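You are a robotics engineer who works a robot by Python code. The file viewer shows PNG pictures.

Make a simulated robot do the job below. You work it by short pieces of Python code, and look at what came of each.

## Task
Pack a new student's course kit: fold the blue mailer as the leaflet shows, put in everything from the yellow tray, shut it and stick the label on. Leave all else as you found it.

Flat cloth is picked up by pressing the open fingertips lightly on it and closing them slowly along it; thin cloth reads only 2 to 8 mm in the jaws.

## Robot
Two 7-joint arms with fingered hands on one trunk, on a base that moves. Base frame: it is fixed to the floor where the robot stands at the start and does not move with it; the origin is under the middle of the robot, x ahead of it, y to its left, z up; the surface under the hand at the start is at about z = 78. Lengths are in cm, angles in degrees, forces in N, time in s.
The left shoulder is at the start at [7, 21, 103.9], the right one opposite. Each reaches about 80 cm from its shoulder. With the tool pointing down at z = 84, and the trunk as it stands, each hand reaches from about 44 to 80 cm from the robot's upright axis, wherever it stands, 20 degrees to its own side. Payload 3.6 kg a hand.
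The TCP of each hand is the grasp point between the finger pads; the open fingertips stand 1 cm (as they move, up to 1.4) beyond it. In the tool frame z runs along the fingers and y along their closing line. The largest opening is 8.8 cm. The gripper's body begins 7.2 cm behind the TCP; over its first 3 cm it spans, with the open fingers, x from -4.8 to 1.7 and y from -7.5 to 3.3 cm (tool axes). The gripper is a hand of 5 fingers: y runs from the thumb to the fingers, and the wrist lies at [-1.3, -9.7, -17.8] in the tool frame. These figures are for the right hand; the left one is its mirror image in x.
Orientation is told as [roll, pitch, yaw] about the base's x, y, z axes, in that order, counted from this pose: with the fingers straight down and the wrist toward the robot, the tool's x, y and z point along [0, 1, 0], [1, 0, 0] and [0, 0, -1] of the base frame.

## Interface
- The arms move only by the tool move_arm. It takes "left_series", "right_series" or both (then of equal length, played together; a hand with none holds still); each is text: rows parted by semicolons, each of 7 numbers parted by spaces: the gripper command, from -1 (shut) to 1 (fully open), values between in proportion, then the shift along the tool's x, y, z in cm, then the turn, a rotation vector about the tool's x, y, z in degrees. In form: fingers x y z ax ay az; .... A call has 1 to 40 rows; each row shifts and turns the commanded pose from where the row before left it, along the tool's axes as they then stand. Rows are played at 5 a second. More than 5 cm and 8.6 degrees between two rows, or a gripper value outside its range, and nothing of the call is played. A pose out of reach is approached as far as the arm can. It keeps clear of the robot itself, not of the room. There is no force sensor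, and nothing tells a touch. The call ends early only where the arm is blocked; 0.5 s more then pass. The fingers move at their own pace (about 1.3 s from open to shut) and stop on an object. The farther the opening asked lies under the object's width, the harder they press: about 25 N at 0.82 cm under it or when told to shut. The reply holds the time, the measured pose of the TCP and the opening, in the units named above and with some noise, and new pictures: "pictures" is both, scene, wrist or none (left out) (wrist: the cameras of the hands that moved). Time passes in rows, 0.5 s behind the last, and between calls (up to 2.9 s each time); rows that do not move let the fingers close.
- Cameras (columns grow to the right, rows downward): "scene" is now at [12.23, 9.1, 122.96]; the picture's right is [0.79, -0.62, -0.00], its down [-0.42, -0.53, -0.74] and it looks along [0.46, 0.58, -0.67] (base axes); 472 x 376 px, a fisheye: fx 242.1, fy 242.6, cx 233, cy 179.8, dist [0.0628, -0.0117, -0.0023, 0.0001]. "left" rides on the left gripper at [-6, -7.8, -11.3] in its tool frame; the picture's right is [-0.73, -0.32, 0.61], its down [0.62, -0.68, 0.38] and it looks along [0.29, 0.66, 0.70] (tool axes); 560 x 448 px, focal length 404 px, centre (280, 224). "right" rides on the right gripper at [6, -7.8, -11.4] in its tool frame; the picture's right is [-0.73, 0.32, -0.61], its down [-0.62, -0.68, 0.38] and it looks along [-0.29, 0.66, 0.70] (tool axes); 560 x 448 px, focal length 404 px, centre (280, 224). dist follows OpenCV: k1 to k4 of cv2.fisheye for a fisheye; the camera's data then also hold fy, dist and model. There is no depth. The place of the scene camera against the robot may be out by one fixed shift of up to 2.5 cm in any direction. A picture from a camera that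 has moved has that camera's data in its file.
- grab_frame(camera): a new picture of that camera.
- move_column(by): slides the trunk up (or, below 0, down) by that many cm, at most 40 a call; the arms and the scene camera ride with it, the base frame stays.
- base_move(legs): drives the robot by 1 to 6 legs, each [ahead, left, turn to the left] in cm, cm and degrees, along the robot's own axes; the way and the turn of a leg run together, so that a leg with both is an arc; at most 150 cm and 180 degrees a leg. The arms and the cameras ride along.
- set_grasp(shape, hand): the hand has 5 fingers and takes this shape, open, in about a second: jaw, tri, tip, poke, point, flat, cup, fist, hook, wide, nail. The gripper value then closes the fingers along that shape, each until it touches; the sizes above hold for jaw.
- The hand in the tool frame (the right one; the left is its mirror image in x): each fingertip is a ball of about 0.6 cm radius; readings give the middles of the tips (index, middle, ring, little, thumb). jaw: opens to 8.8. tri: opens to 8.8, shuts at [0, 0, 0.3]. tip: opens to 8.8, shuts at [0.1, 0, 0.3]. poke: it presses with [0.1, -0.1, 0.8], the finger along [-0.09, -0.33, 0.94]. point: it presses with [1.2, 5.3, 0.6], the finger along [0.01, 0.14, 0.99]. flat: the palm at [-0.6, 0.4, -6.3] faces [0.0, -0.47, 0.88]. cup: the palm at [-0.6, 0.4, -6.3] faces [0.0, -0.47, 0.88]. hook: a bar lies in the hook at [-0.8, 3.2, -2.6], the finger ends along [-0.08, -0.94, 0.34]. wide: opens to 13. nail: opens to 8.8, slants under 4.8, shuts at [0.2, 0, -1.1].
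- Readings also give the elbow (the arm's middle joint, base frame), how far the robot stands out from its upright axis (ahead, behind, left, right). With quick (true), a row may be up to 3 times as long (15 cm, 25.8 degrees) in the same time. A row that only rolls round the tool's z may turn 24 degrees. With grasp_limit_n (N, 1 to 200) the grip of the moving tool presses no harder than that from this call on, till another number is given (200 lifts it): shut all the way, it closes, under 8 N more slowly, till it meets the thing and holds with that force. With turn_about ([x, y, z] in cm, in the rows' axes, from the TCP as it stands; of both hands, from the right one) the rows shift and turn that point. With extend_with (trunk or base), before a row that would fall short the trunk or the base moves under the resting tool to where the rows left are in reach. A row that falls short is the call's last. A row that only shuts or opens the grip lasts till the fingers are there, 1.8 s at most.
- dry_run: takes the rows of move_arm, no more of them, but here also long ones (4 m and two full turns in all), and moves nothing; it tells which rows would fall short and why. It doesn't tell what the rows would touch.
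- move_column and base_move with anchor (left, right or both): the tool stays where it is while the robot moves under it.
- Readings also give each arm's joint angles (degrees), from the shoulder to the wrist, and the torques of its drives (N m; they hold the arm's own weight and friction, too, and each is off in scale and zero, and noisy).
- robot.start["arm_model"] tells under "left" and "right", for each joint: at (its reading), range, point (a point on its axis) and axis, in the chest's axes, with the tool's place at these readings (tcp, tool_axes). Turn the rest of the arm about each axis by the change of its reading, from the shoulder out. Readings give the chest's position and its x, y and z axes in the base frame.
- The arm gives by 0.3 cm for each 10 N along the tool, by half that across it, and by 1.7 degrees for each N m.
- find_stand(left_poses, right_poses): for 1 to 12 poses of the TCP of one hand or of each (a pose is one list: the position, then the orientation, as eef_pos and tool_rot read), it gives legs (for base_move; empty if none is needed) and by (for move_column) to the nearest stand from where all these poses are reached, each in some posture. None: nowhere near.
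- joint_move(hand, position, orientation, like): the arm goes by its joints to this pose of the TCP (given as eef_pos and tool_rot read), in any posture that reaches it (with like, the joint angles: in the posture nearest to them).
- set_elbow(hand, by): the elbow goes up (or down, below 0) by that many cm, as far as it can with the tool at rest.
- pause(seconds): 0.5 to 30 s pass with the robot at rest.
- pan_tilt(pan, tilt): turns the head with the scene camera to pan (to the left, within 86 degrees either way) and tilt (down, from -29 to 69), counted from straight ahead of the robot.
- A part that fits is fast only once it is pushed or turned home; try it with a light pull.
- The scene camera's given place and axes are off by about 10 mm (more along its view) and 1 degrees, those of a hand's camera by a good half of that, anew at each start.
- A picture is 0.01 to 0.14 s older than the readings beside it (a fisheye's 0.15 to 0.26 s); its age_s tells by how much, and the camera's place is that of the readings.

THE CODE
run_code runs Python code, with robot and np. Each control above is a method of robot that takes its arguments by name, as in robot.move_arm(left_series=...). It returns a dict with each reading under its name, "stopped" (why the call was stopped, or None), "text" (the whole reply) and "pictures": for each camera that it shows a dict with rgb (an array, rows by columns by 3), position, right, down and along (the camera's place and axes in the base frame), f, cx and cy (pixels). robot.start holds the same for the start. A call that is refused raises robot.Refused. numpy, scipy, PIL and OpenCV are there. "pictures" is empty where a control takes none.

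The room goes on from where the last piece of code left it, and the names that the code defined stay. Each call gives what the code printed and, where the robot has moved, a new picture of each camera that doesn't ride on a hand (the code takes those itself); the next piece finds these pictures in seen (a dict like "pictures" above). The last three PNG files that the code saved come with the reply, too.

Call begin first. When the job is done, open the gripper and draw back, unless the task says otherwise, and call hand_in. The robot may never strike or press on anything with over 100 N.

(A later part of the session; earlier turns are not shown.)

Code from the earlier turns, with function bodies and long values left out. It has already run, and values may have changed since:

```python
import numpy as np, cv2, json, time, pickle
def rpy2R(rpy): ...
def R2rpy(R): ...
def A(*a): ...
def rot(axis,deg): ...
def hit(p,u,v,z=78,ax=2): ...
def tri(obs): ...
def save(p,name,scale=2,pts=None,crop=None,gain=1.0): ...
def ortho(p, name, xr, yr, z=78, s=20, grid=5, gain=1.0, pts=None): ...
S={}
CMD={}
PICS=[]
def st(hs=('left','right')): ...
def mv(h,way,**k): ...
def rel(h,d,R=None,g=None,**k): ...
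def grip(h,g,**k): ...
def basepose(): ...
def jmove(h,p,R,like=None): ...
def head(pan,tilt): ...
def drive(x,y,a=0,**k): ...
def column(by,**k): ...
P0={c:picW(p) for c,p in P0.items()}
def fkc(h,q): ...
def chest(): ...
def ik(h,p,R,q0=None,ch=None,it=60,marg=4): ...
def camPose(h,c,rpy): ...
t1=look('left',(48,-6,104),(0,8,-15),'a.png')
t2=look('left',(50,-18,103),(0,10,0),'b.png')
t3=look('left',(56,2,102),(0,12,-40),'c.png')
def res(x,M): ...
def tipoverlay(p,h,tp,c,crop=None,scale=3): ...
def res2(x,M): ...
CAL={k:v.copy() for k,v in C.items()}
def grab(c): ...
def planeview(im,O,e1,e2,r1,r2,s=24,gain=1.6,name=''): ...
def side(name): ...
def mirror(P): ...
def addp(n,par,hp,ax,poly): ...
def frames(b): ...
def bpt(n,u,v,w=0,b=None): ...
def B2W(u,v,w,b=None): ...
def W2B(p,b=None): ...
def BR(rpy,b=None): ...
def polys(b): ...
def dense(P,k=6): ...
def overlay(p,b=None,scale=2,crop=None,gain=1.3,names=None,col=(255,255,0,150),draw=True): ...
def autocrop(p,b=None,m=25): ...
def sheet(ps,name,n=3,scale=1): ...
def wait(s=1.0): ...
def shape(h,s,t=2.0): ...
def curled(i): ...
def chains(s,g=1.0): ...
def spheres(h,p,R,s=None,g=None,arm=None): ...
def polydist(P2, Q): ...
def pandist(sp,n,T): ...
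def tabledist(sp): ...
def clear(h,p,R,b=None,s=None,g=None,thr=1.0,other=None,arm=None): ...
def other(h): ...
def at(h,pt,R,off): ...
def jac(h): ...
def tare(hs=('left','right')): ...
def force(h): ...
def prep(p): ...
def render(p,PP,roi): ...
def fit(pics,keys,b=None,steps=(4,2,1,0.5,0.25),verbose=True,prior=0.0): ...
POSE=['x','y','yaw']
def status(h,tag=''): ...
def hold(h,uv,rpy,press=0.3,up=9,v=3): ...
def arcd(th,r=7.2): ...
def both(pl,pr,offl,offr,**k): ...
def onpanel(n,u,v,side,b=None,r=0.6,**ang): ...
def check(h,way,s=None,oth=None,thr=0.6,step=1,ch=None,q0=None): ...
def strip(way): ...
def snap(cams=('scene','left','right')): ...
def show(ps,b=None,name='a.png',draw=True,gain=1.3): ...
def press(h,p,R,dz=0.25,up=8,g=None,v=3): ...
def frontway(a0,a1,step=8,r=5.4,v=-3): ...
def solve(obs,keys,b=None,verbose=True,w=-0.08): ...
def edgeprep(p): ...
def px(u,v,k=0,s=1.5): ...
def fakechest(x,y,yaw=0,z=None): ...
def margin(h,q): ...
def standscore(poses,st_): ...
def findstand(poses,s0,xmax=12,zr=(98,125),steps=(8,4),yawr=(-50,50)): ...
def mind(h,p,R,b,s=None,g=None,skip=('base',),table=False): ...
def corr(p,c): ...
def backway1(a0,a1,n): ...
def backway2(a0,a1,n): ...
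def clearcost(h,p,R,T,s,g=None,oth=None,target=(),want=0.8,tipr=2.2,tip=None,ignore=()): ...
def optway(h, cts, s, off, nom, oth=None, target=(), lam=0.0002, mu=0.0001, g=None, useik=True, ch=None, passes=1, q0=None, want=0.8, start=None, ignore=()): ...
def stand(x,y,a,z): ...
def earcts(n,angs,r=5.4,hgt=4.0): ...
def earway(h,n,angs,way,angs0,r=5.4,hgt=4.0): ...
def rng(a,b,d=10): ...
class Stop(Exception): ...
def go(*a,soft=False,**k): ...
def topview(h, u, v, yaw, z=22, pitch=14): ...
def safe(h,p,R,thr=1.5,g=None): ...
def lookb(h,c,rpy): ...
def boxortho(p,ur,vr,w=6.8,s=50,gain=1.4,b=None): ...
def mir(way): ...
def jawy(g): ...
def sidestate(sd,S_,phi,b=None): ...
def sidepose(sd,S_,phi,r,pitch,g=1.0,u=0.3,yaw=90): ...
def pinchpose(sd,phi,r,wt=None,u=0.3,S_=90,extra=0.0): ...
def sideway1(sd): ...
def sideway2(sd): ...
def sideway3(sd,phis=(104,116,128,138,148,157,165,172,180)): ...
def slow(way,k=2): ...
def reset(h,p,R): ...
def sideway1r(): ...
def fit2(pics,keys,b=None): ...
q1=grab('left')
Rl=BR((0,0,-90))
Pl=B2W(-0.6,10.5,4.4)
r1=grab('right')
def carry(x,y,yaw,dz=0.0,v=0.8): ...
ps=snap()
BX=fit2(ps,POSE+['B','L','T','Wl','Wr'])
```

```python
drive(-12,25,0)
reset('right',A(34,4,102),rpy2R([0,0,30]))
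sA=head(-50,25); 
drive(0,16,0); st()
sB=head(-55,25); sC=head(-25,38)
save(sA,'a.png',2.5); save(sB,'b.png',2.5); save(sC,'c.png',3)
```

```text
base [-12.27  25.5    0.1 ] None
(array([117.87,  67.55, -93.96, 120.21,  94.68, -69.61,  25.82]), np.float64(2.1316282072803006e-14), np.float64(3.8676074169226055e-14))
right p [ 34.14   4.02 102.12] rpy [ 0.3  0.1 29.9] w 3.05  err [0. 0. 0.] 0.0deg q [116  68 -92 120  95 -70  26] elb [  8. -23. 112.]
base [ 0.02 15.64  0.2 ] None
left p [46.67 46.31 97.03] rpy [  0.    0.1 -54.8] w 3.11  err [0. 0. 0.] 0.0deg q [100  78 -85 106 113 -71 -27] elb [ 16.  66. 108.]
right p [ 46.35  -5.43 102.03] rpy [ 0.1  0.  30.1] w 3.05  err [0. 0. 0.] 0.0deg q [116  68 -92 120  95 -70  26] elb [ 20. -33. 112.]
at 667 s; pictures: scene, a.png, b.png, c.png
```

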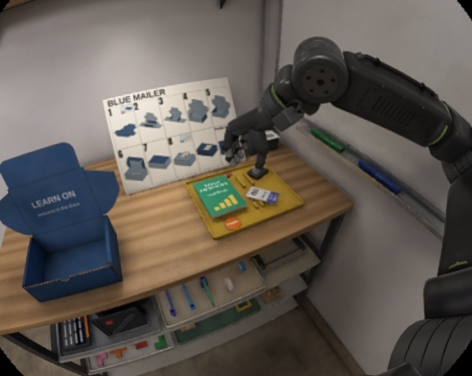

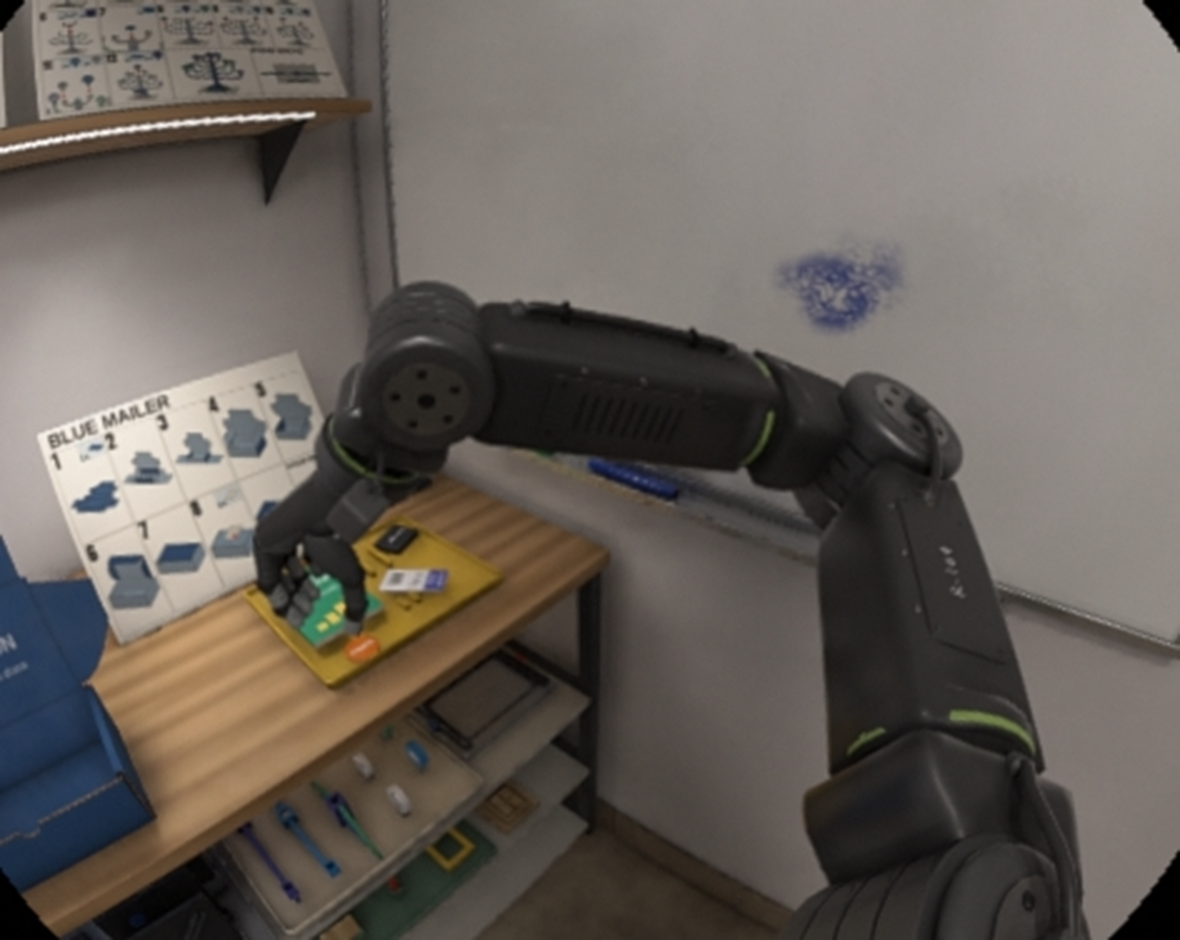

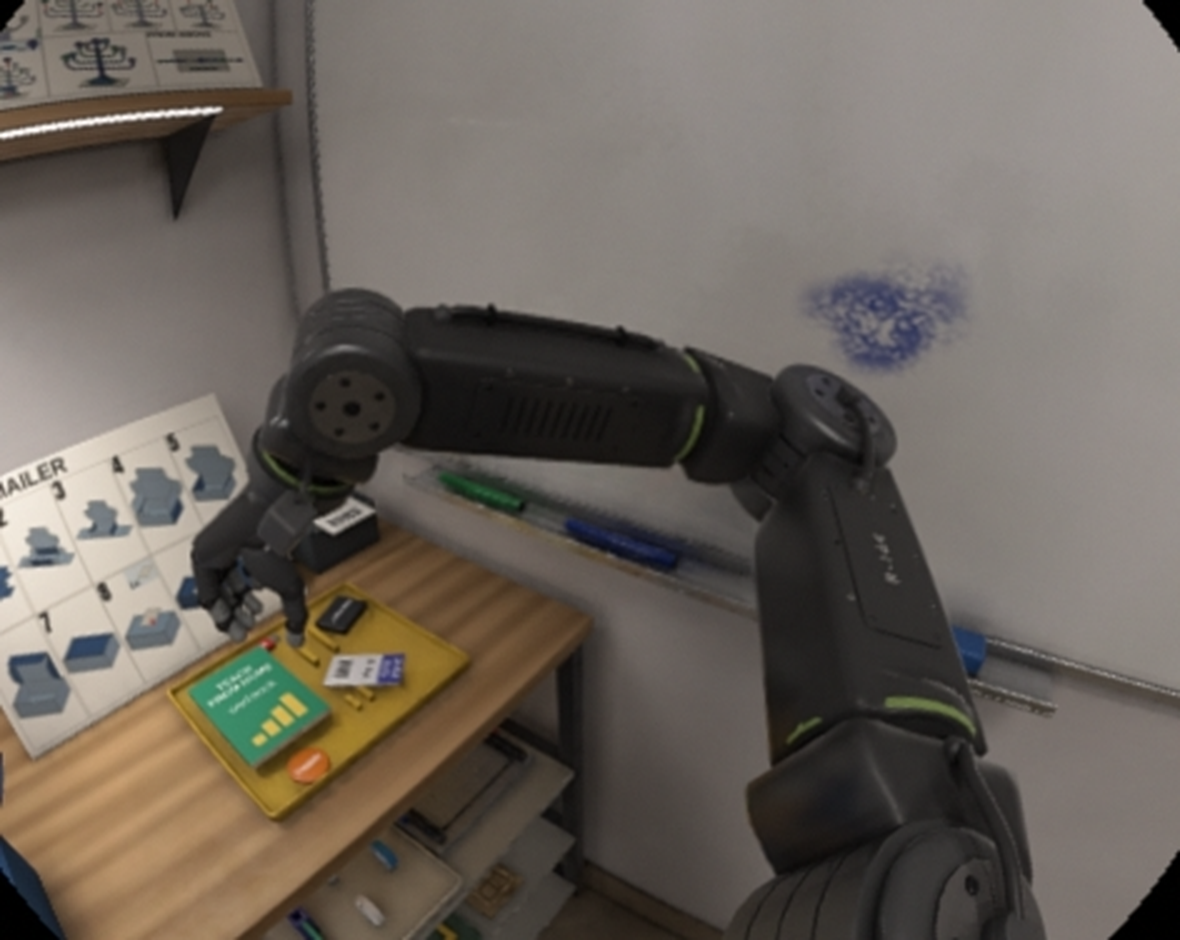

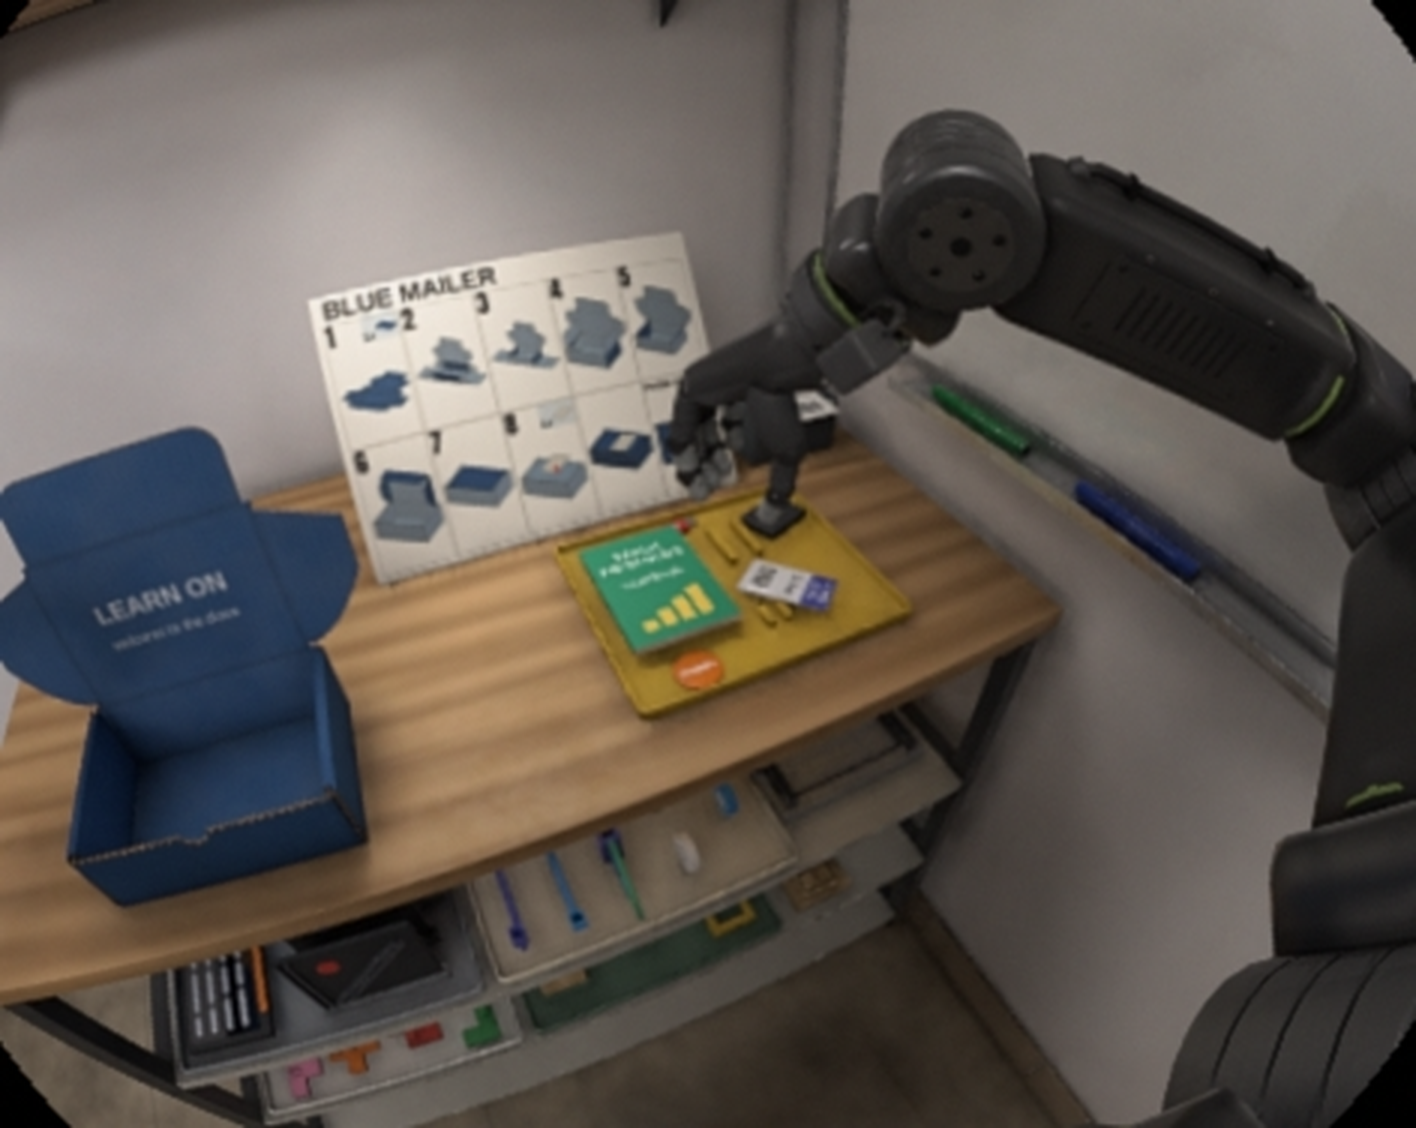

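```python
print('smudge',tri([(sA,838/2.5,290/2.5),(sB,882/2.5,322/2.5)]))
print('blue pen end',tri([(sA,590/2.5,466/2.5),(sB,568/2.5,527/2.5),(sC,1078/3,490/3)]),tri([(sA,678/2.5,490/2.5),(sB,677/2.5,560/2.5)]))
print('shelf corner',tri([(sA,370/2.5,103/2.5),(sB,289/2.5,95/2.5)]))
print('wall foot',hit(sC,1000/3,1020/3,0),'table corner',hit(sC,1058/3,610/3,78))
T1,T2,T3=[corr(t,CAL['left']) for t in (t1,t2,t3)]; R0p=corr(P0['right'],CAL['right'])
def tr2(name,*o): 
    X,e=tri([(p,u/2,v/2) for p,u,v in o]); print(name,X,e); return X
bk=[tr2('book FR',(T1,636,170),(T2,570,248),(T3,648,95),(R0p,448,205)),tr2('book NR',(T1,951,318),(T2,808,512),(R0p,407,470)),
    tr2('book NL',(T1,740,590),(T2,560,720),(T3,1100,387),(R0p,124,370)),tr2('book FL',(T1,492,375),(T3,587,370),(R0p,233,84))]
print([np.linalg.norm(bk[i]-bk[(i+1)%4]) for i in range(4)])
tr2('book NL bottom',(T1,742,598),(T2,567,727),(T3,1098,396),(R0p,124,382))
tr2('card a',(T1,877,117),(T2,803,251),(R0p,519,384)); tr2('card b',(T1,883,235),(T2,774,391),(R0p,447,409))
tr2('card c',(T2,1108,223),(R0p,604,538)); tr2('card d',(T2,1096,396),(R0p,543,587))
tr2('badge',(T1,929,549),(T2,739,726),(R0p,223,513))
tr2('rib',(T1,833,148),(T2,754,275),(R0p,493,356))
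```

```text
smudge (array([ 18.24, -44.36, 118.8 ]), [array([-0. ,  0.5]), array([ 0. , -0.6])])
blue pen end (array([ 46.85, -40.5 ,  91.84]), [array([ 0.1, -0. ]), array([ 0. , -0.6]), array([-0.3,  0.6])]) (array([ 32.94, -40.14,  92.99]), [array([-0.2,  0.4]), array([ 0.2, -0.5])])
shelf corner (array([ 88.9 , -37.29, 142.32]), [array([-0.7,  0.2]), array([ 0.8, -0.2])])
wall foot [ 21.58 -47.07   0.  ] table corner [ 45.19 -42.28  78.  ]
book FR [ 71.63 -12.24  80.37] [array([ 1.4, -2.3]), array([-0.8, -0.6]), array([ 0.3, -1.3]), array([-3.1, -0.5])]
book NR [ 57.11 -12.46  80.6 ] [array([ 2.5, -2.6]), array([-2.5, -0.5]), array([-1.8,  0.7])]
book NL [57.09 -2.18 80.24] [array([ 0.3, -1.2]), array([0.4, 0.7]), array([-1.9, -4.7]), array([-5.2, -0.2])]
book FL [71.78 -1.97 80.05] [array([ 0.8, -2. ]), array([-0. , -2.4]), array([-4.5, -1.3])]
[np.float64(14.524796563953768), np.float64(10.279780489599371), np.float64(14.697583699649659), np.float64(10.279803784782201)]
book NL bottom [57.   -2.12 79.83] [array([ 2.3, -2.5]), array([ 0.3, -0.8]), array([ 1.2, -5. ]), array([-8.2, -2.6])]
card a [ 64.5  -17.92  79.34] [array([ 1.8, -3.4]), array([-0.3,  1. ]), array([-1.8, -0.6])]
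card b [ 61.05 -14.09  79.89] [array([ 1.9, -3.2]), array([-1.1,  0.5]), array([-1.9, -0.1])]
card c [ 58.37 -23.8   79.13] [array([-0.3, -0.1]), array([-0. ,  0.2])]
card d [ 54.72 -19.93  79.79] [array([0.3, 0.1]), array([-0.1, -0.2])]
badge [53.88 -6.72 79.2 ] [array([ 1.6, -2.8]), array([-1.2,  0.5]), array([-2. ,  0.3])]
rib [ 65.1  -16.26  79.53] [array([ 1. , -3.1]), array([-0.9,  0.6]), array([-1.7,  0.3])]
at 667 s; pictures: none, as the robot has not moved
```

```python
drive(-18,26,0)
cp,cR=chest()
for q in ([-15,12,0,85,0,0,0],[-25,14,0,80,0,-10,0],[-25,14,0,80,0,-10,90],[-25,14,0,80,0,-10,-90]):
    pp,RR_,pts,_=fkc('right',np.array(q,float)); print(q,cR@pp+cp,R2rpy(cR@RR_).round(0),(pts@cR.T+cp)[[3,5]])
```

```text
base [-17.74  25.95   0.  ] None
[-15, 12, 0, 85, 0, 0, 0] [28.36 -2.23 53.53] [-14. -32.  11.] [[-15.82  -1.58  75.86]
 [ 10.59  -2.58  63.3 ]]
[-25, 14, 0, 80, 0, -10, 0] [13.57 -5.48 42.27] [-13.  -7.   8.] [[-20.81  -2.64  77.39]
 [  1.5   -4.44  58.53]]
[-25, 14, 0, 80, 0, -10, 90] [16.32 -2.85 44.77] [ 45.  14. -58.] [[-20.81  -2.64  77.39]
 [  1.5   -4.44  58.53]]
[-25, 14, 0, 80, 0, -10, -90] [15.21 -9.18 44.35] [-58.  36.  65.] [[-20.81  -2.64  77.39]
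 [  1.5   -4.44  58.53]]
at 669 s; pictures: scene
```

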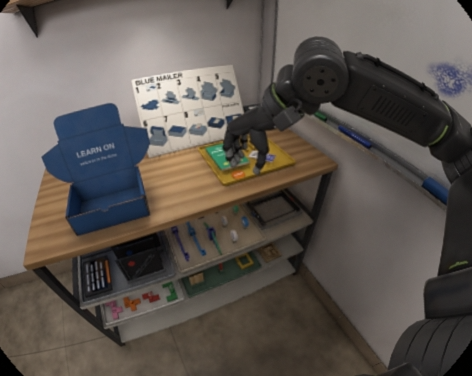

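```python
for q in ([-35,12,0,125,0,0,0],[-40,12,0,130,0,0,0],[-45,12,0,70,0,-10,0],[-35,14,0,50,0,0,0],[-50,12,0,85,0,-30,0]):
    pp,RR_,pts,_=fkc('right',np.array(q,float)); b_=A(*basepose()[:2],0); print(q,cR@pp+cp-b_,R2rpy(cR@RR_).round(0),(pts@cR.T+cp-b_)[[3,5]].round(0).tolist())
```

```text
[-35, 12, 0, 125, 0, 0, 0] [ 40.72 -21.25  72.88] [-16. -51.  20.] [[-8.0, -28.0, 79.0], [21.0, -24.0, 76.0]]
[-40, 12, 0, 130, 0, 0, 0] [ 38.38 -20.49  74.25] [-15. -51.  20.] [[-10.0, -28.0, 81.0], [19.0, -24.0, 78.0]]
[-45, 12, 0, 70, 0, -10, 0] [ -0.05 -31.52  34.79] [-9. 22.  5.] [[-12.0, -28.0, 82.0], [-2.0, -30.0, 55.0]]
[-35, 14, 0, 50, 0, 0, 0] [ -0.26 -36.04  31.17] [-12.  22.   4.] [[-8.0, -29.0, 80.0], [-3.0, -34.0, 51.0]]
[-50, 12, 0, 85, 0, -30, 0] [ -0.97 -30.29  38.45] [-9. 32.  5.] [[-14.0, -28.0, 84.0], [0.0, -29.0, 59.0]]
at 669 s; pictures: none, as the robot has not moved
```

```python
qpark=A(-52,11,0,100,0,-40,0); pp,RR_,pts,_=fkc('right',qpark); print(cR@pp+cp-b_,(pts@cR.T+cp-b_)[[3,5]].round(0).tolist())
grip('right',-0.8,quiet=True)
jmove('right',cR@pp+cp,cR@RR_,like=qpark); print(S['stands out'])
s_=head(-70,62); save(s_,'a.png',2)
```

```text
[  4.46 -27.7   42.85] [[-15.0, -27.0, 85.0], [5.0, -27.0, 63.0]]
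right p [-13.24  -1.74  42.82] rpy [-7.9 29.3  5. ] w 0.83  err [0. 0. 0.] 0.0deg q [-52  12  -1 100   0 -40   2] elb [-33.  -2.  85.]
[52.8, 26.7, 56.8, 32.6]
at 678 s; pictures: scene, a.png
```

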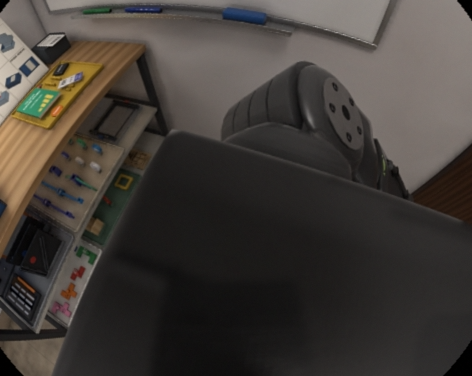

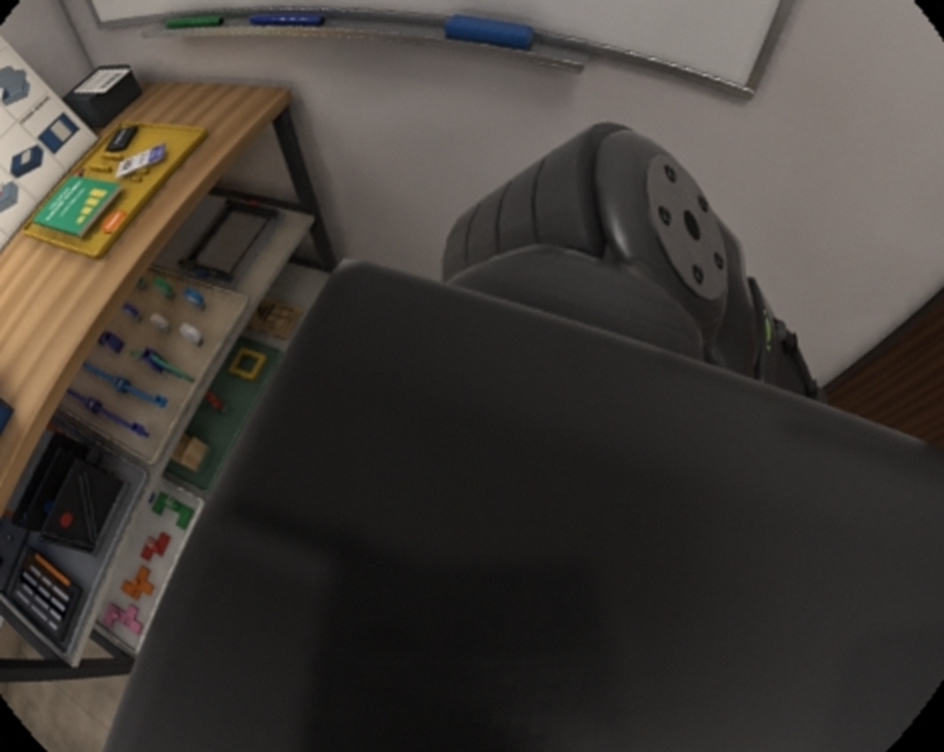

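```python
b_=basepose(); mv('left',(A(b_[0]+44,b_[1]+14,102),rpy2R([0,0,-35])),quiet=True)
shape('left','fist',0)
drive(-5,2,0); drive(7,2,0); column(112-S['chest position'][2]); st(['left']); sT=head(-12,50)
def look(h,c,rpy,**k):
    p,R=camPose(h,c,rpy); safe(h,p,R); mv(h,(p,R),quiet=True,**k); wait(0.5); return grab(h)
def other(h):
    o='left' if h=='right' else 'right'; return spheres(o,*CMD[o],arm=ik(o,*CMD[o],it=1)[3])
U1=look('left',(50,-3,105),(0,10,-25))
U2=look('left',(53,-12,103),(0,10,-25))
U3=look('left',(62,4,102),(0,8,-65))
save(U1,'a.png',2.5); save(U2,'b.png',2.5); save(U3,'c.png',2.5)
```

```text
base [-4.96  1.79  0.3 ] None
base [6.83 2.06 0.2 ] None
chest [5.74, 4.82, 111.96] None
left p [ 51.12  16.58 108.2 ] rpy [ -0.1   0.3 -35.1] w 0.02  err [0. 0. 0.] 0.0deg q [110  59 -84 124  92 -72  34] elb [ 31.  48. 119.]
at 696 s; pictures: scene, a.png, b.png, c.png
```

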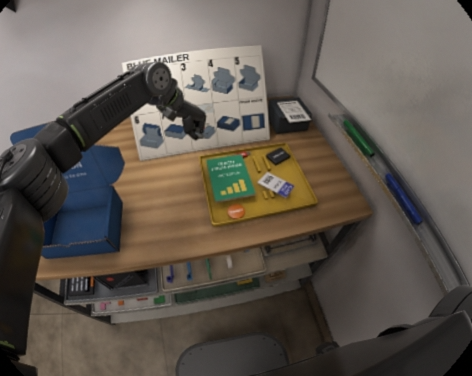

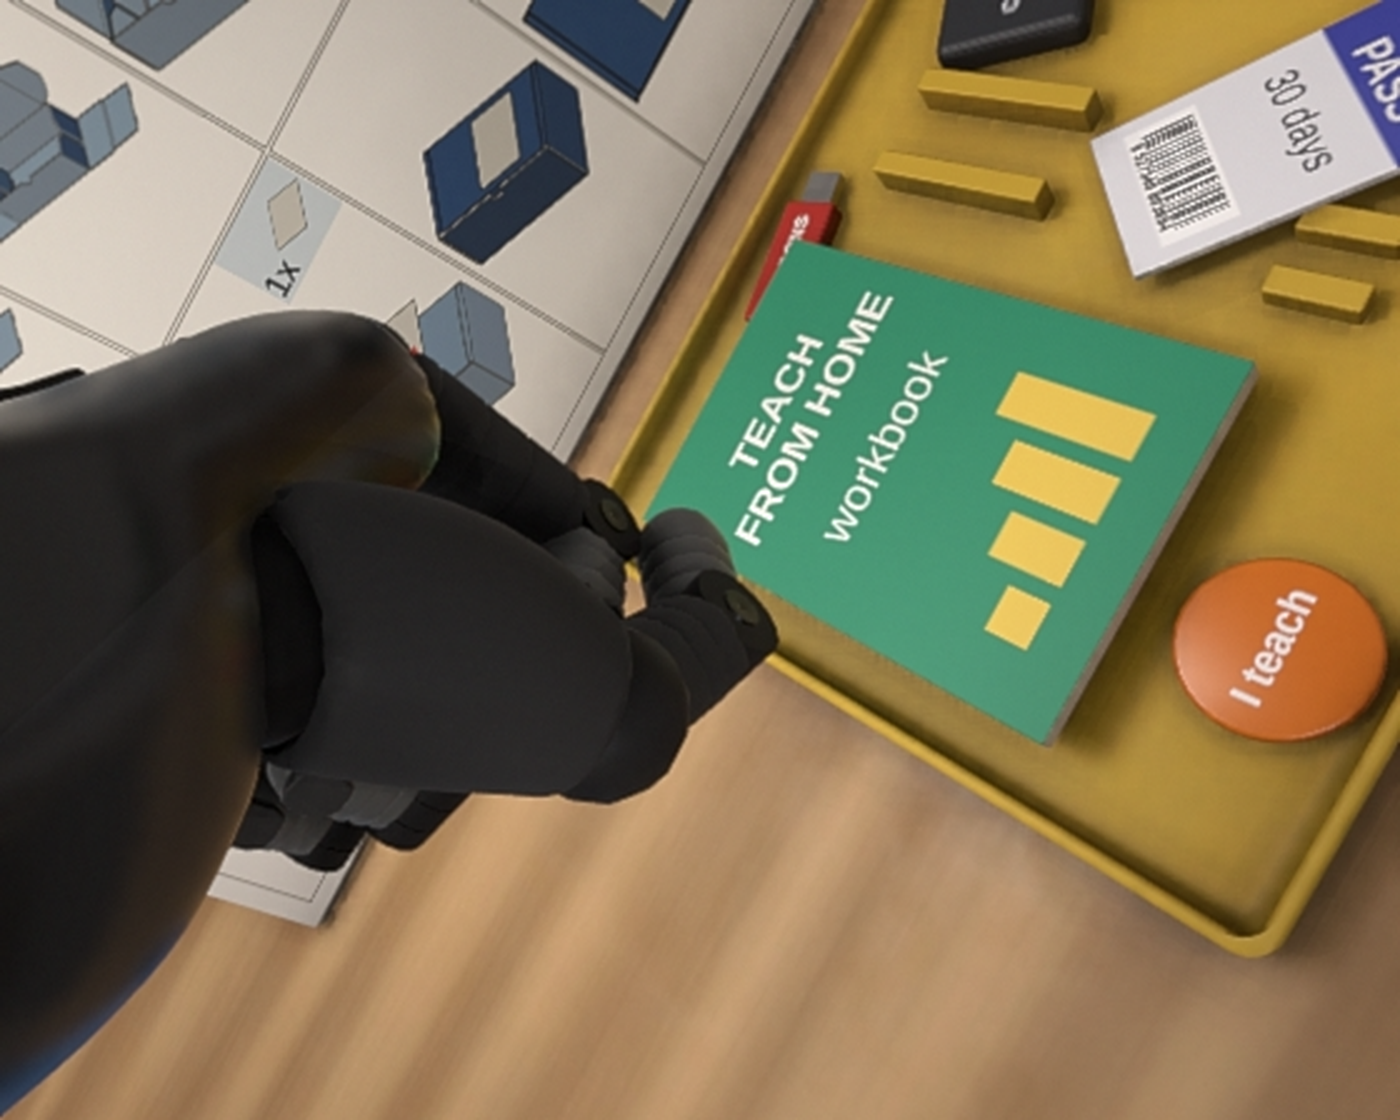

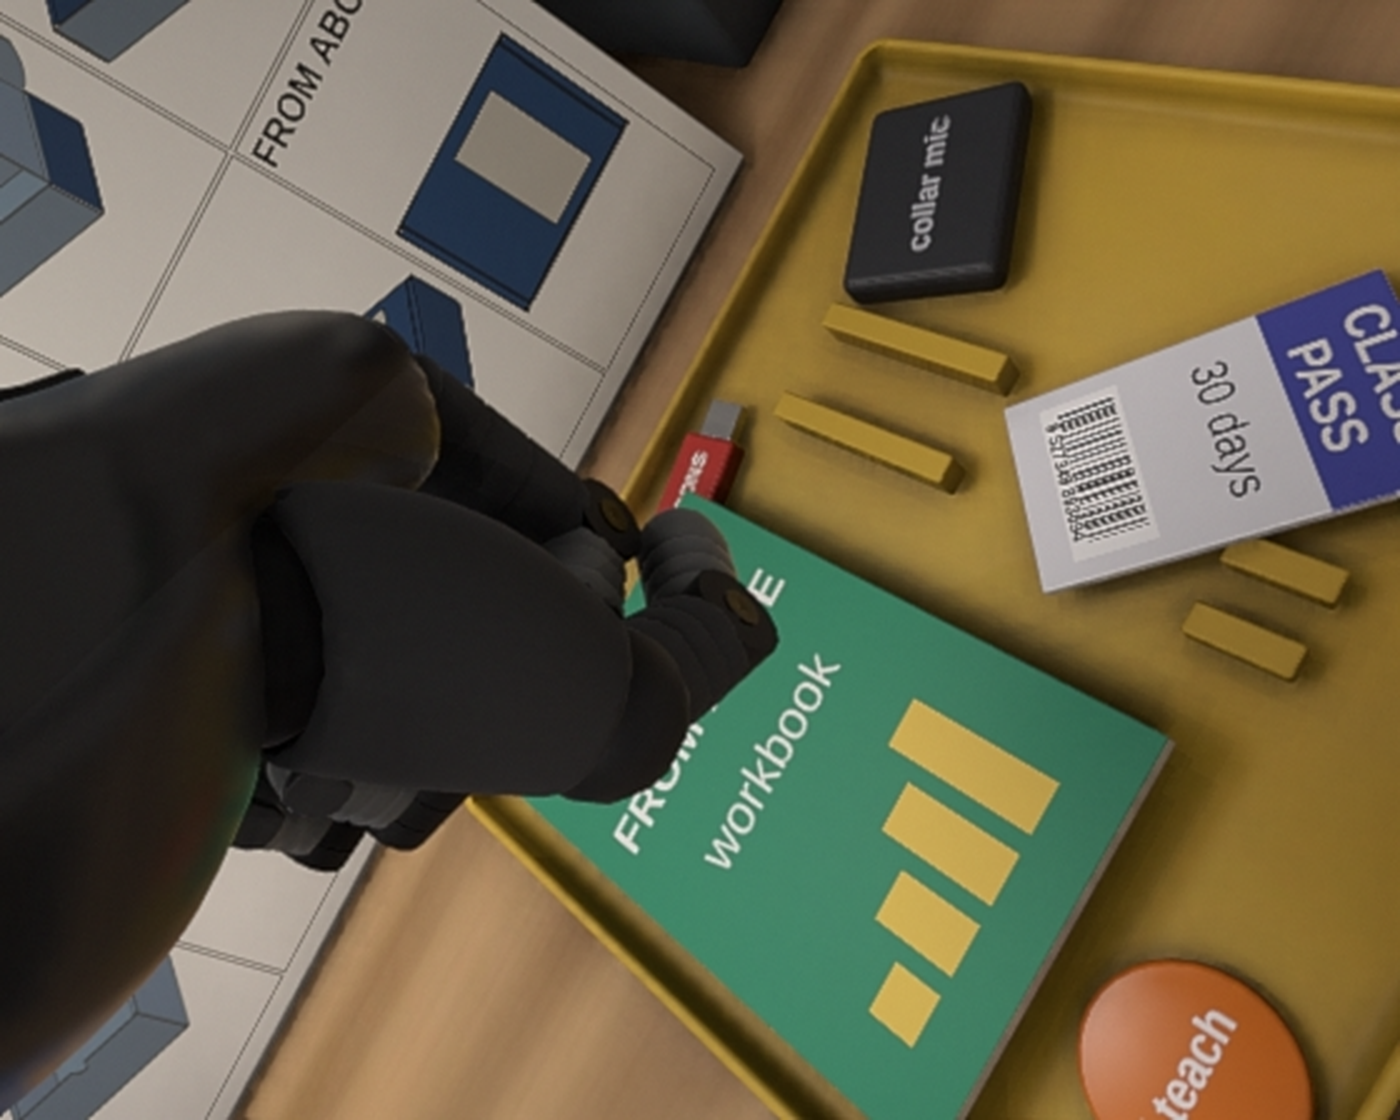

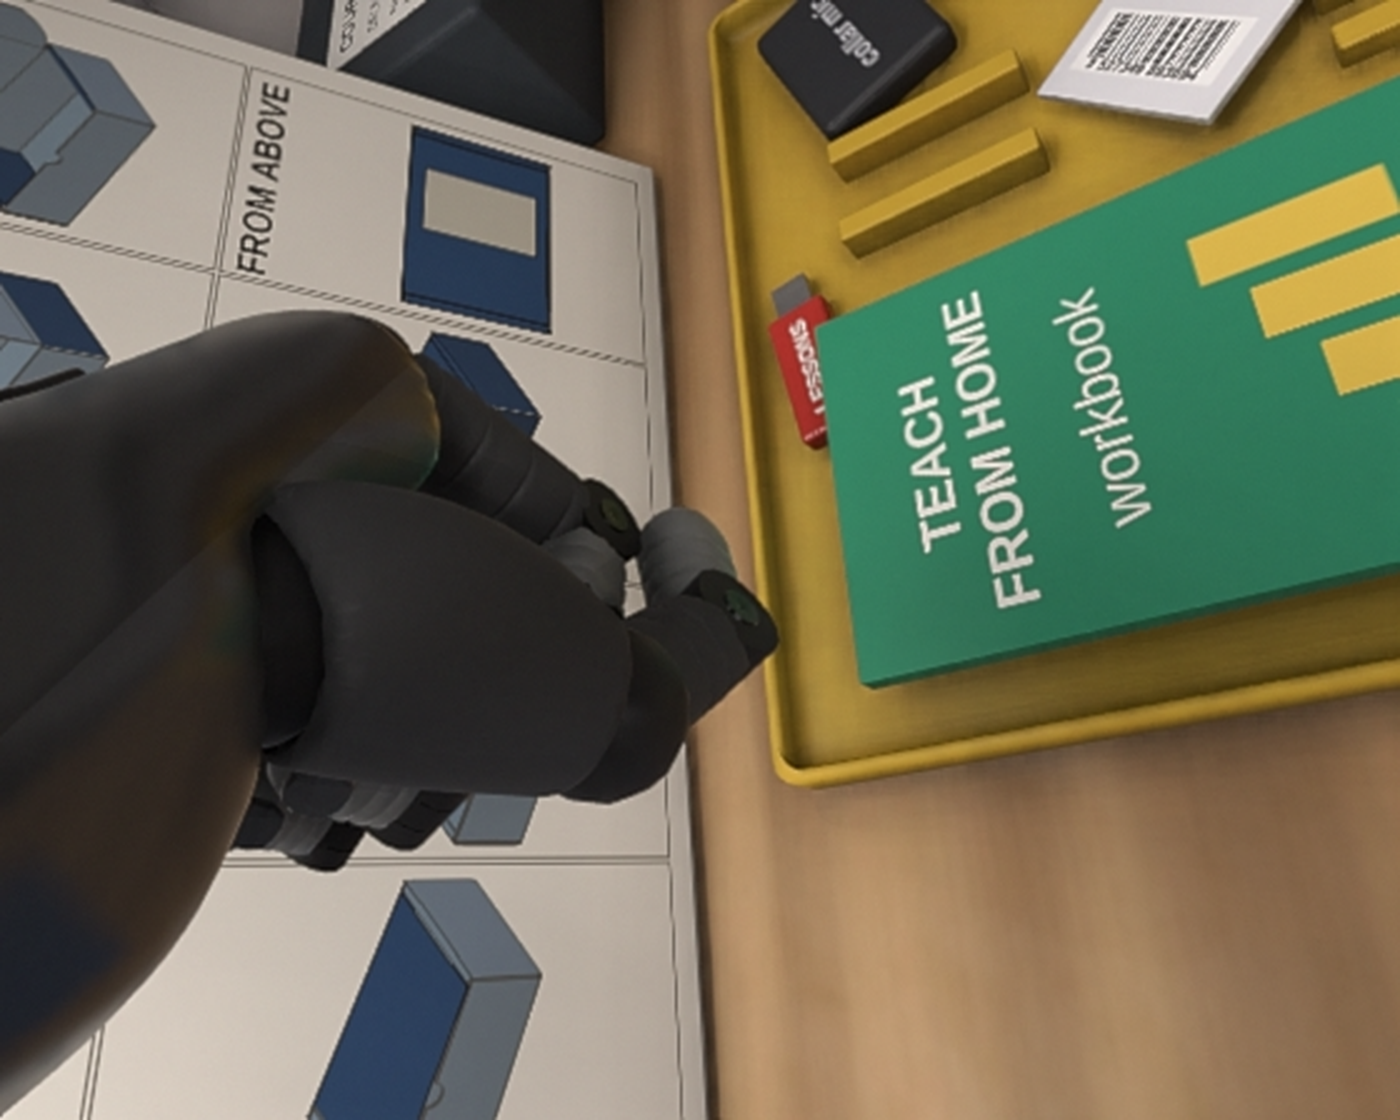

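```python
def tr(name,s,*o):
    X,e=tri([(p,u/s,v/s) for p,u,v in o]); print(name,X,e); return X
bFR=tr('book FR',2.5,(U1,795,238),(U2,690,492),(U3,817,324))
bNR=tr('book NR',2.5,(U1,1253,362),(U2,1168,738))
bFL=tr('book FL',2.5,(U3,863,681),(T3,587*1.25,370*1.25),(T1,492*1.25,375*1.25))
tr('book FL bottom',2.5,(U3,874,689),(T3,597*1.25,375*1.25))
bNL=tr('book NL',2.5,(U1,1045,741),(T3,1100*1.25,387*1.25),(T2,560*1.25,720*1.25))
ca=tr('card a',2.5,(U1,1090,143),(U2,1005,408),(U3,1040,92)); cb=tr('card b',2.5,(U1,1135,275),(U2,1044,589),(U3,1208,120))
cc=tr('card c',2.5,(U2,1381,270),(T2,1108*1.25,223*1.25))
tr('usb tip a',2.5,(U1,813,173),(U2,713,402),(U3,773,291)); tr('usb tip b',2.5,(U1,840,173),(U2,742,403),(U3,802,274))
tr('usb body a',2.5,(U1,787,201),(U2,686,433),(U3,769,323))
tr('mic nl',2.5,(U1,940,52),(U2,848,280),(U3,826,125)); 
tr('rail top',2.5,(U1,1038,178),(U2,948,455),(U3,1033,129)); tr('rail foot',2.5,(U1,1043,221),(U2,953,493),(U3,1049,170))
tr('tray corner FR',2.5,(U2,873,45),(U3,712,25))
ortho(U2,'a.png',(50,80),(-32,2),z=79.3,s=36,grid=2,gain=1.3); ortho(U1,'b.png',(48,78),(-26,4),z=80.3,s=36,grid=2,gain=1.3)
```

```text
book FR [ 71.75 -12.17  80.53] [array([0.3, 0.8]), array([-0.8, -1.3]), array([ 0.7, -0. ])]
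book NR [ 57.24 -12.33  80.51] [array([-0. ,  0.1]), array([ 0.1, -0.2])]
book FL [71.75 -1.85 80.09] [array([1.5, 1.8]), array([-0.3, -1. ]), array([-0. , -0.9])]
book FL bottom [72.16 -2.08 78.75] [array([-0. ,  0.6]), array([ 0.2, -0.5])]
book NL [57.12 -2.08 80.1 ] [array([0.6, 1. ]), array([-3. , -1.7]), array([0.3, 1.3])]
card a [ 65.03 -18.07  78.73] [array([-0. , -0.1]), array([ 0.2, -0.2]), array([0. , 0.2])]
card b [ 61.41 -14.14  79.47] [array([-0.5,  0.4]), array([ 0.5, -0.4]), array([ 0. , -0.2])]
card c [ 58.96 -24.38  77.62] [array([-0.5, -0.2]), array([0.4, 0.3])]
usb tip a [ 73.7  -15.03  79.24] [array([-0.4,  0.5]), array([ 0.2, -0.7]), array([ 0.3, -0.1])]
usb tip b [ 72.8  -15.37  79.03] [array([-0.1,  0.3]), array([ 0.2, -0.3]), array([-0. , -0.1])]
usb body a [ 73.83 -13.74  79.52] [array([0.1, 0.6]), array([-0.1, -0.5]), array([-0. , -0.2])]
mic nl [ 71.09 -19.84  79.61] [array([-0.2, -0.7]), array([-0.2, -0.6]), array([1. , 0.7])]
rail top [ 65.34 -16.16  79.67] [array([0.7, 0.9]), array([-0.2, -0.2]), array([-0.8, -0.4])]
rail foot [ 65.27 -15.53  78.51] [array([-0.3,  0.1]), array([ 0.1, -0.7]), array([0.6, 0.2])]
tray corner FR [ 75.09 -27.42  79.33] [array([-0.4, -1. ]), array([0.7, 0.5])]
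at 696 s; pictures: a.png, b.png
```

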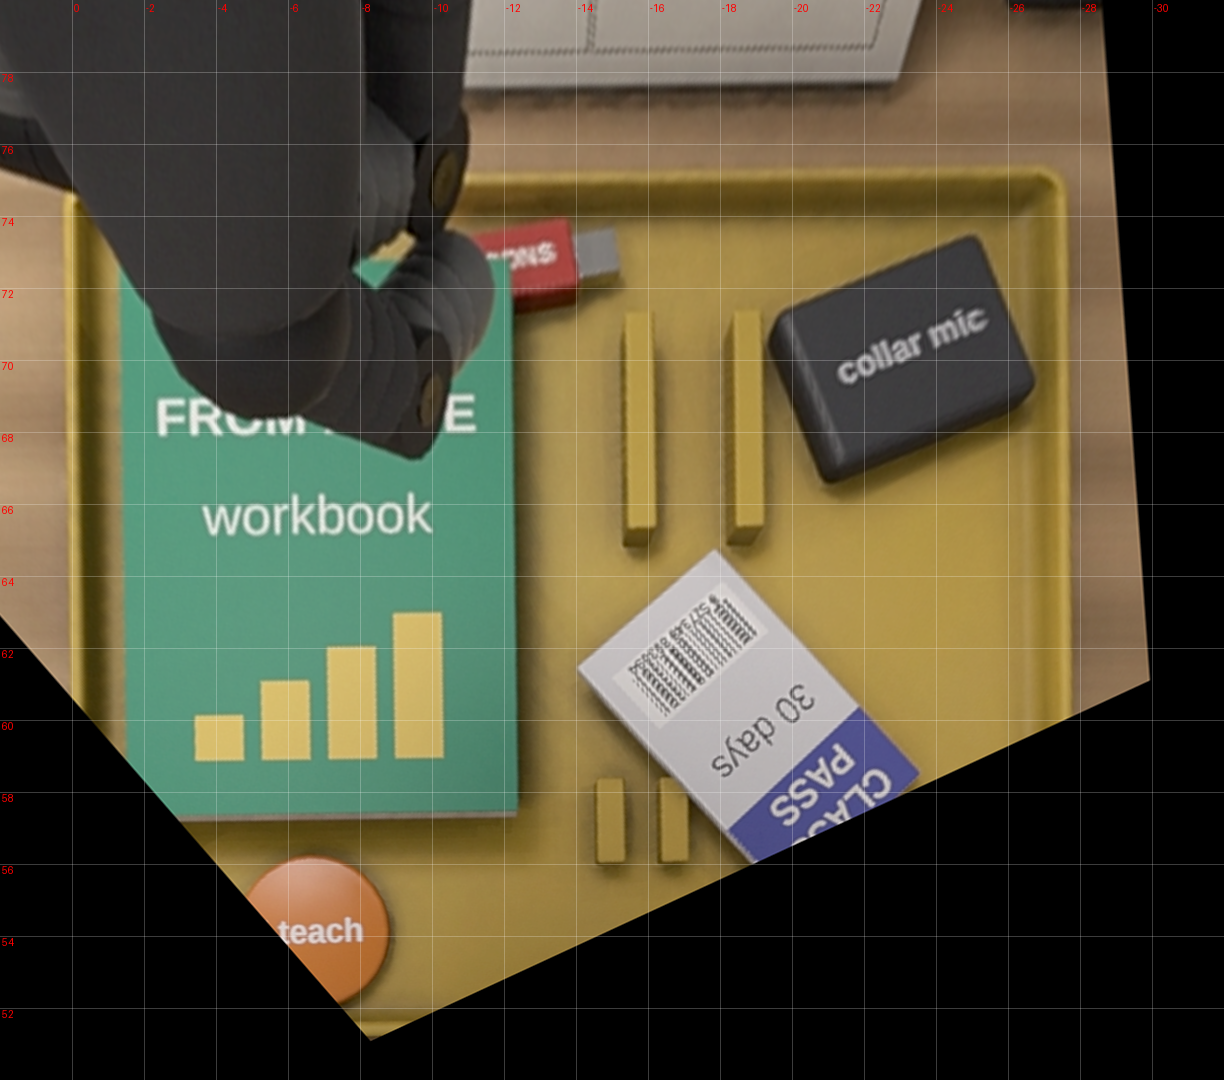

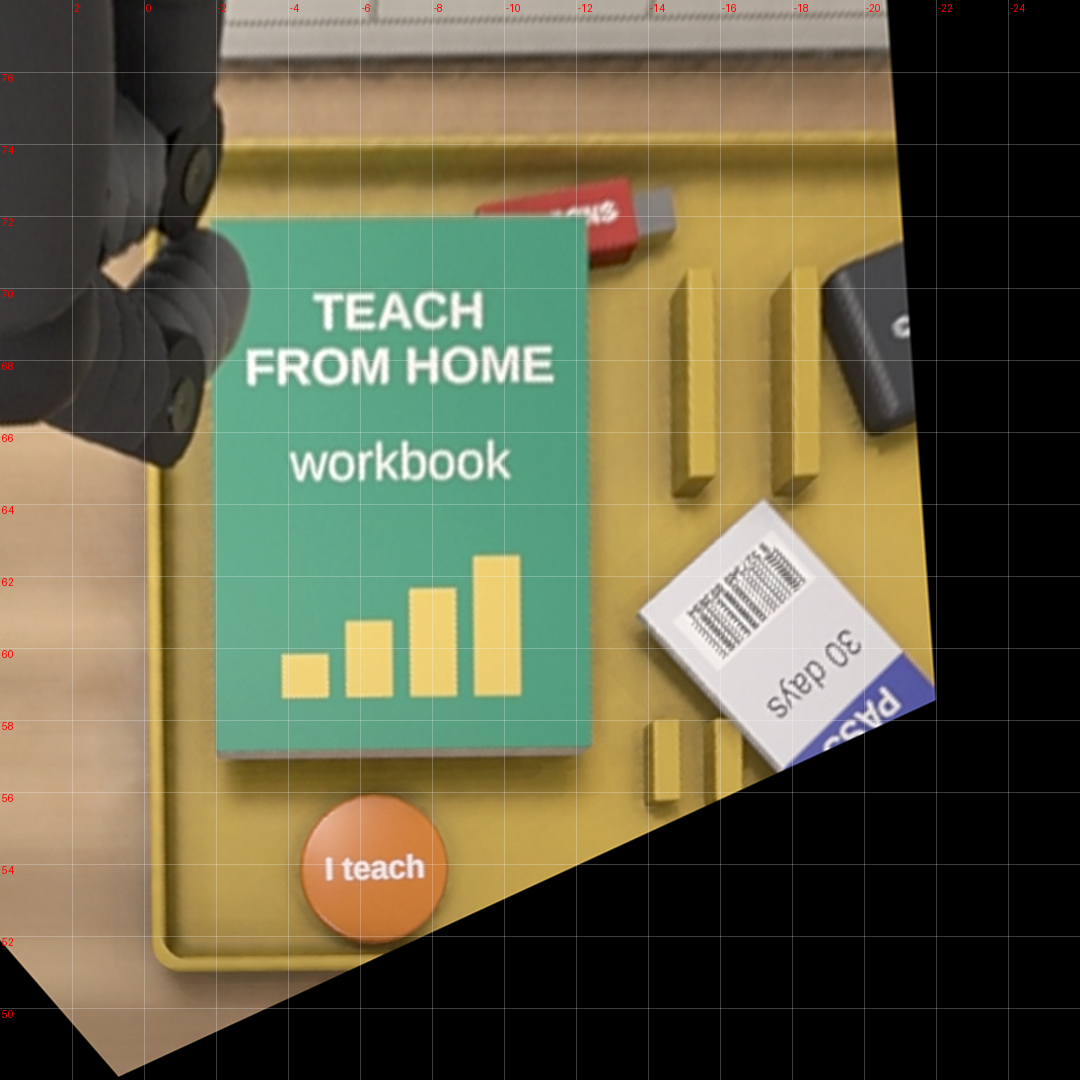

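```python
import inspect
ps=snap(('scene','left'))
save(ps[0],'s_now.png',2.5,gain=1.2); save(ps[1],'l_now.png',2,gain=1.2)
print(len(PICS))
for i in range(len(PICS)-12,len(PICS)):
    p=PICS[i]; print(i,p['cam'],p['t'],np.round(p['position'],1),np.round(p['along'],2))
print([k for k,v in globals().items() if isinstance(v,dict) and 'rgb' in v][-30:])
```

```text
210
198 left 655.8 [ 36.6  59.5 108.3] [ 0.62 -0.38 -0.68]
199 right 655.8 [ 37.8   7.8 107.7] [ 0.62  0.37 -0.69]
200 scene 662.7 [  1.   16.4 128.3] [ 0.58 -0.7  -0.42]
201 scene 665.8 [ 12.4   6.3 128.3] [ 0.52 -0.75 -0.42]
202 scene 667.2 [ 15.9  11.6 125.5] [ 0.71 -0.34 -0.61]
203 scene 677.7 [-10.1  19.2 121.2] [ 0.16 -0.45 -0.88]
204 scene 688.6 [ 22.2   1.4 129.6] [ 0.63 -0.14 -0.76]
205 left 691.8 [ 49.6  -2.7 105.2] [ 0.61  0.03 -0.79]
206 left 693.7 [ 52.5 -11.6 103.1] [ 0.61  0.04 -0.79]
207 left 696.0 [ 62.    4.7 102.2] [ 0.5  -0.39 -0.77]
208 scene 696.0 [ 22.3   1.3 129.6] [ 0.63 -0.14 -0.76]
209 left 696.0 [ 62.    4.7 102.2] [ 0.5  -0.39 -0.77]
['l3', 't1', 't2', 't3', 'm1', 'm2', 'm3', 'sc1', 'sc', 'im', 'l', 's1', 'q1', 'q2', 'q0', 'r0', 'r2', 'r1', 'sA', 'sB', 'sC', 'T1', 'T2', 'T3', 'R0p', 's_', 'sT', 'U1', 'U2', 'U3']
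at 696 s; pictures: s_now.png, l_now.png
```

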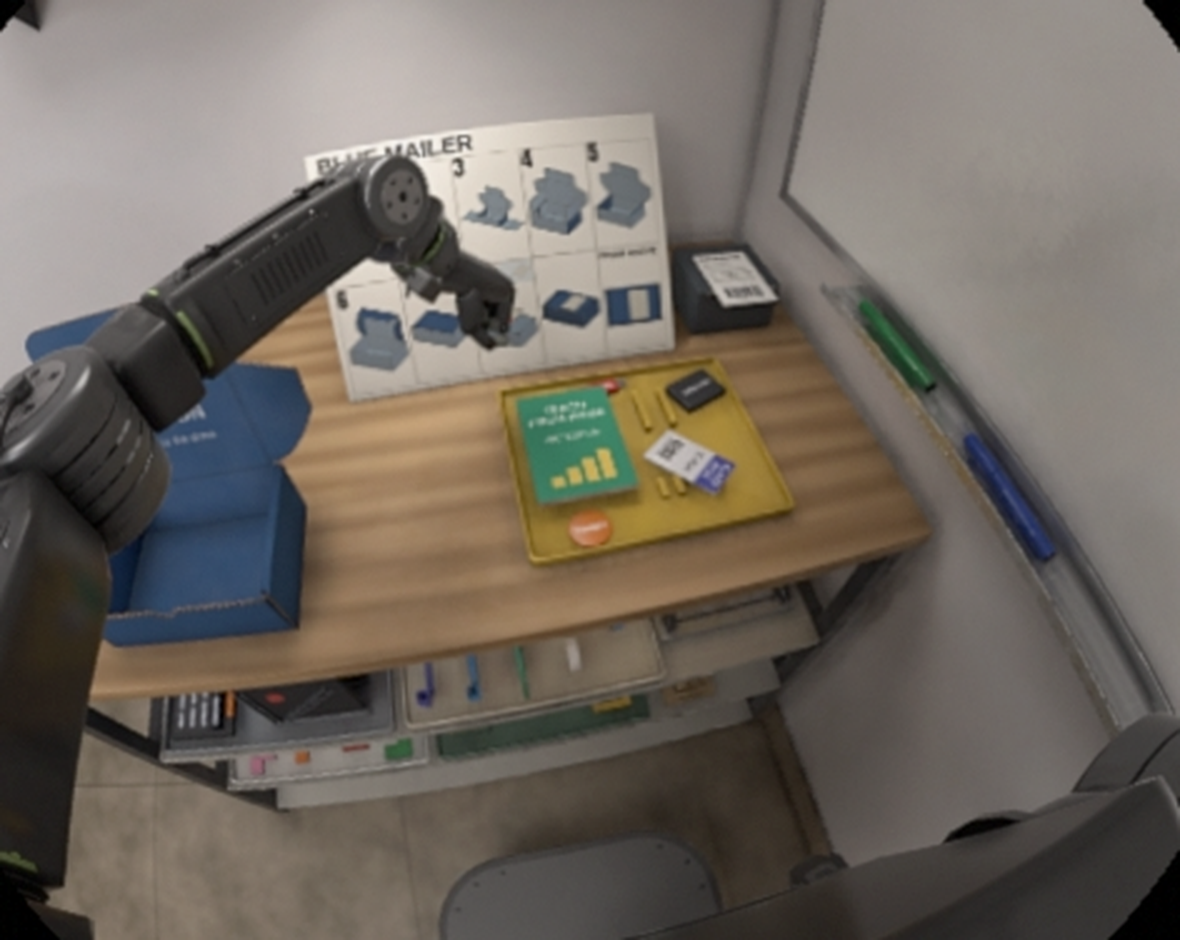

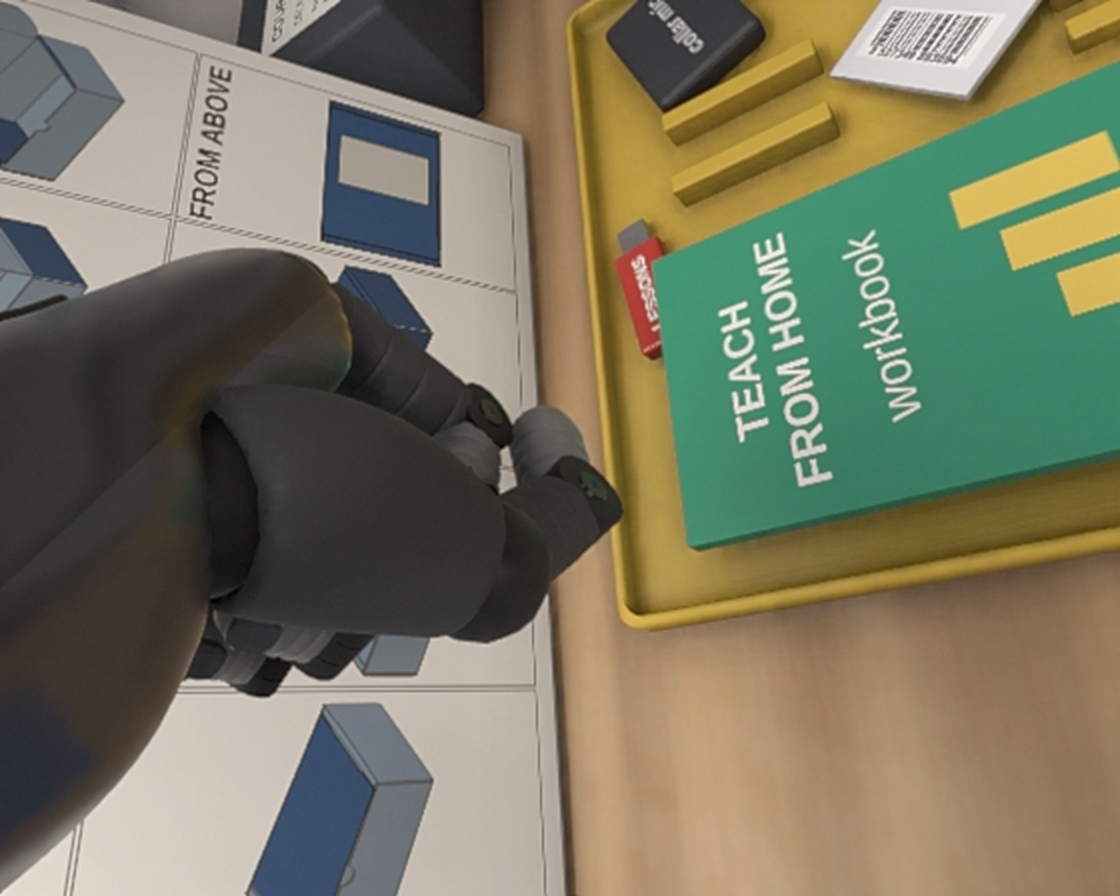

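```python
save(U1,'u1.png',2,gain=1.2); save(U2,'u2.png',2,gain=1.2)
ims=[ortho(p,None,(48,80),(-32,3),z=79.6,s=22,grid=2,gain=1.2) for p in (U1,U2)]
sheet(ims,'u_ortho.png',2)
```

```text
at 696 s; pictures: u1.png, u2.png, u_ortho.png
```

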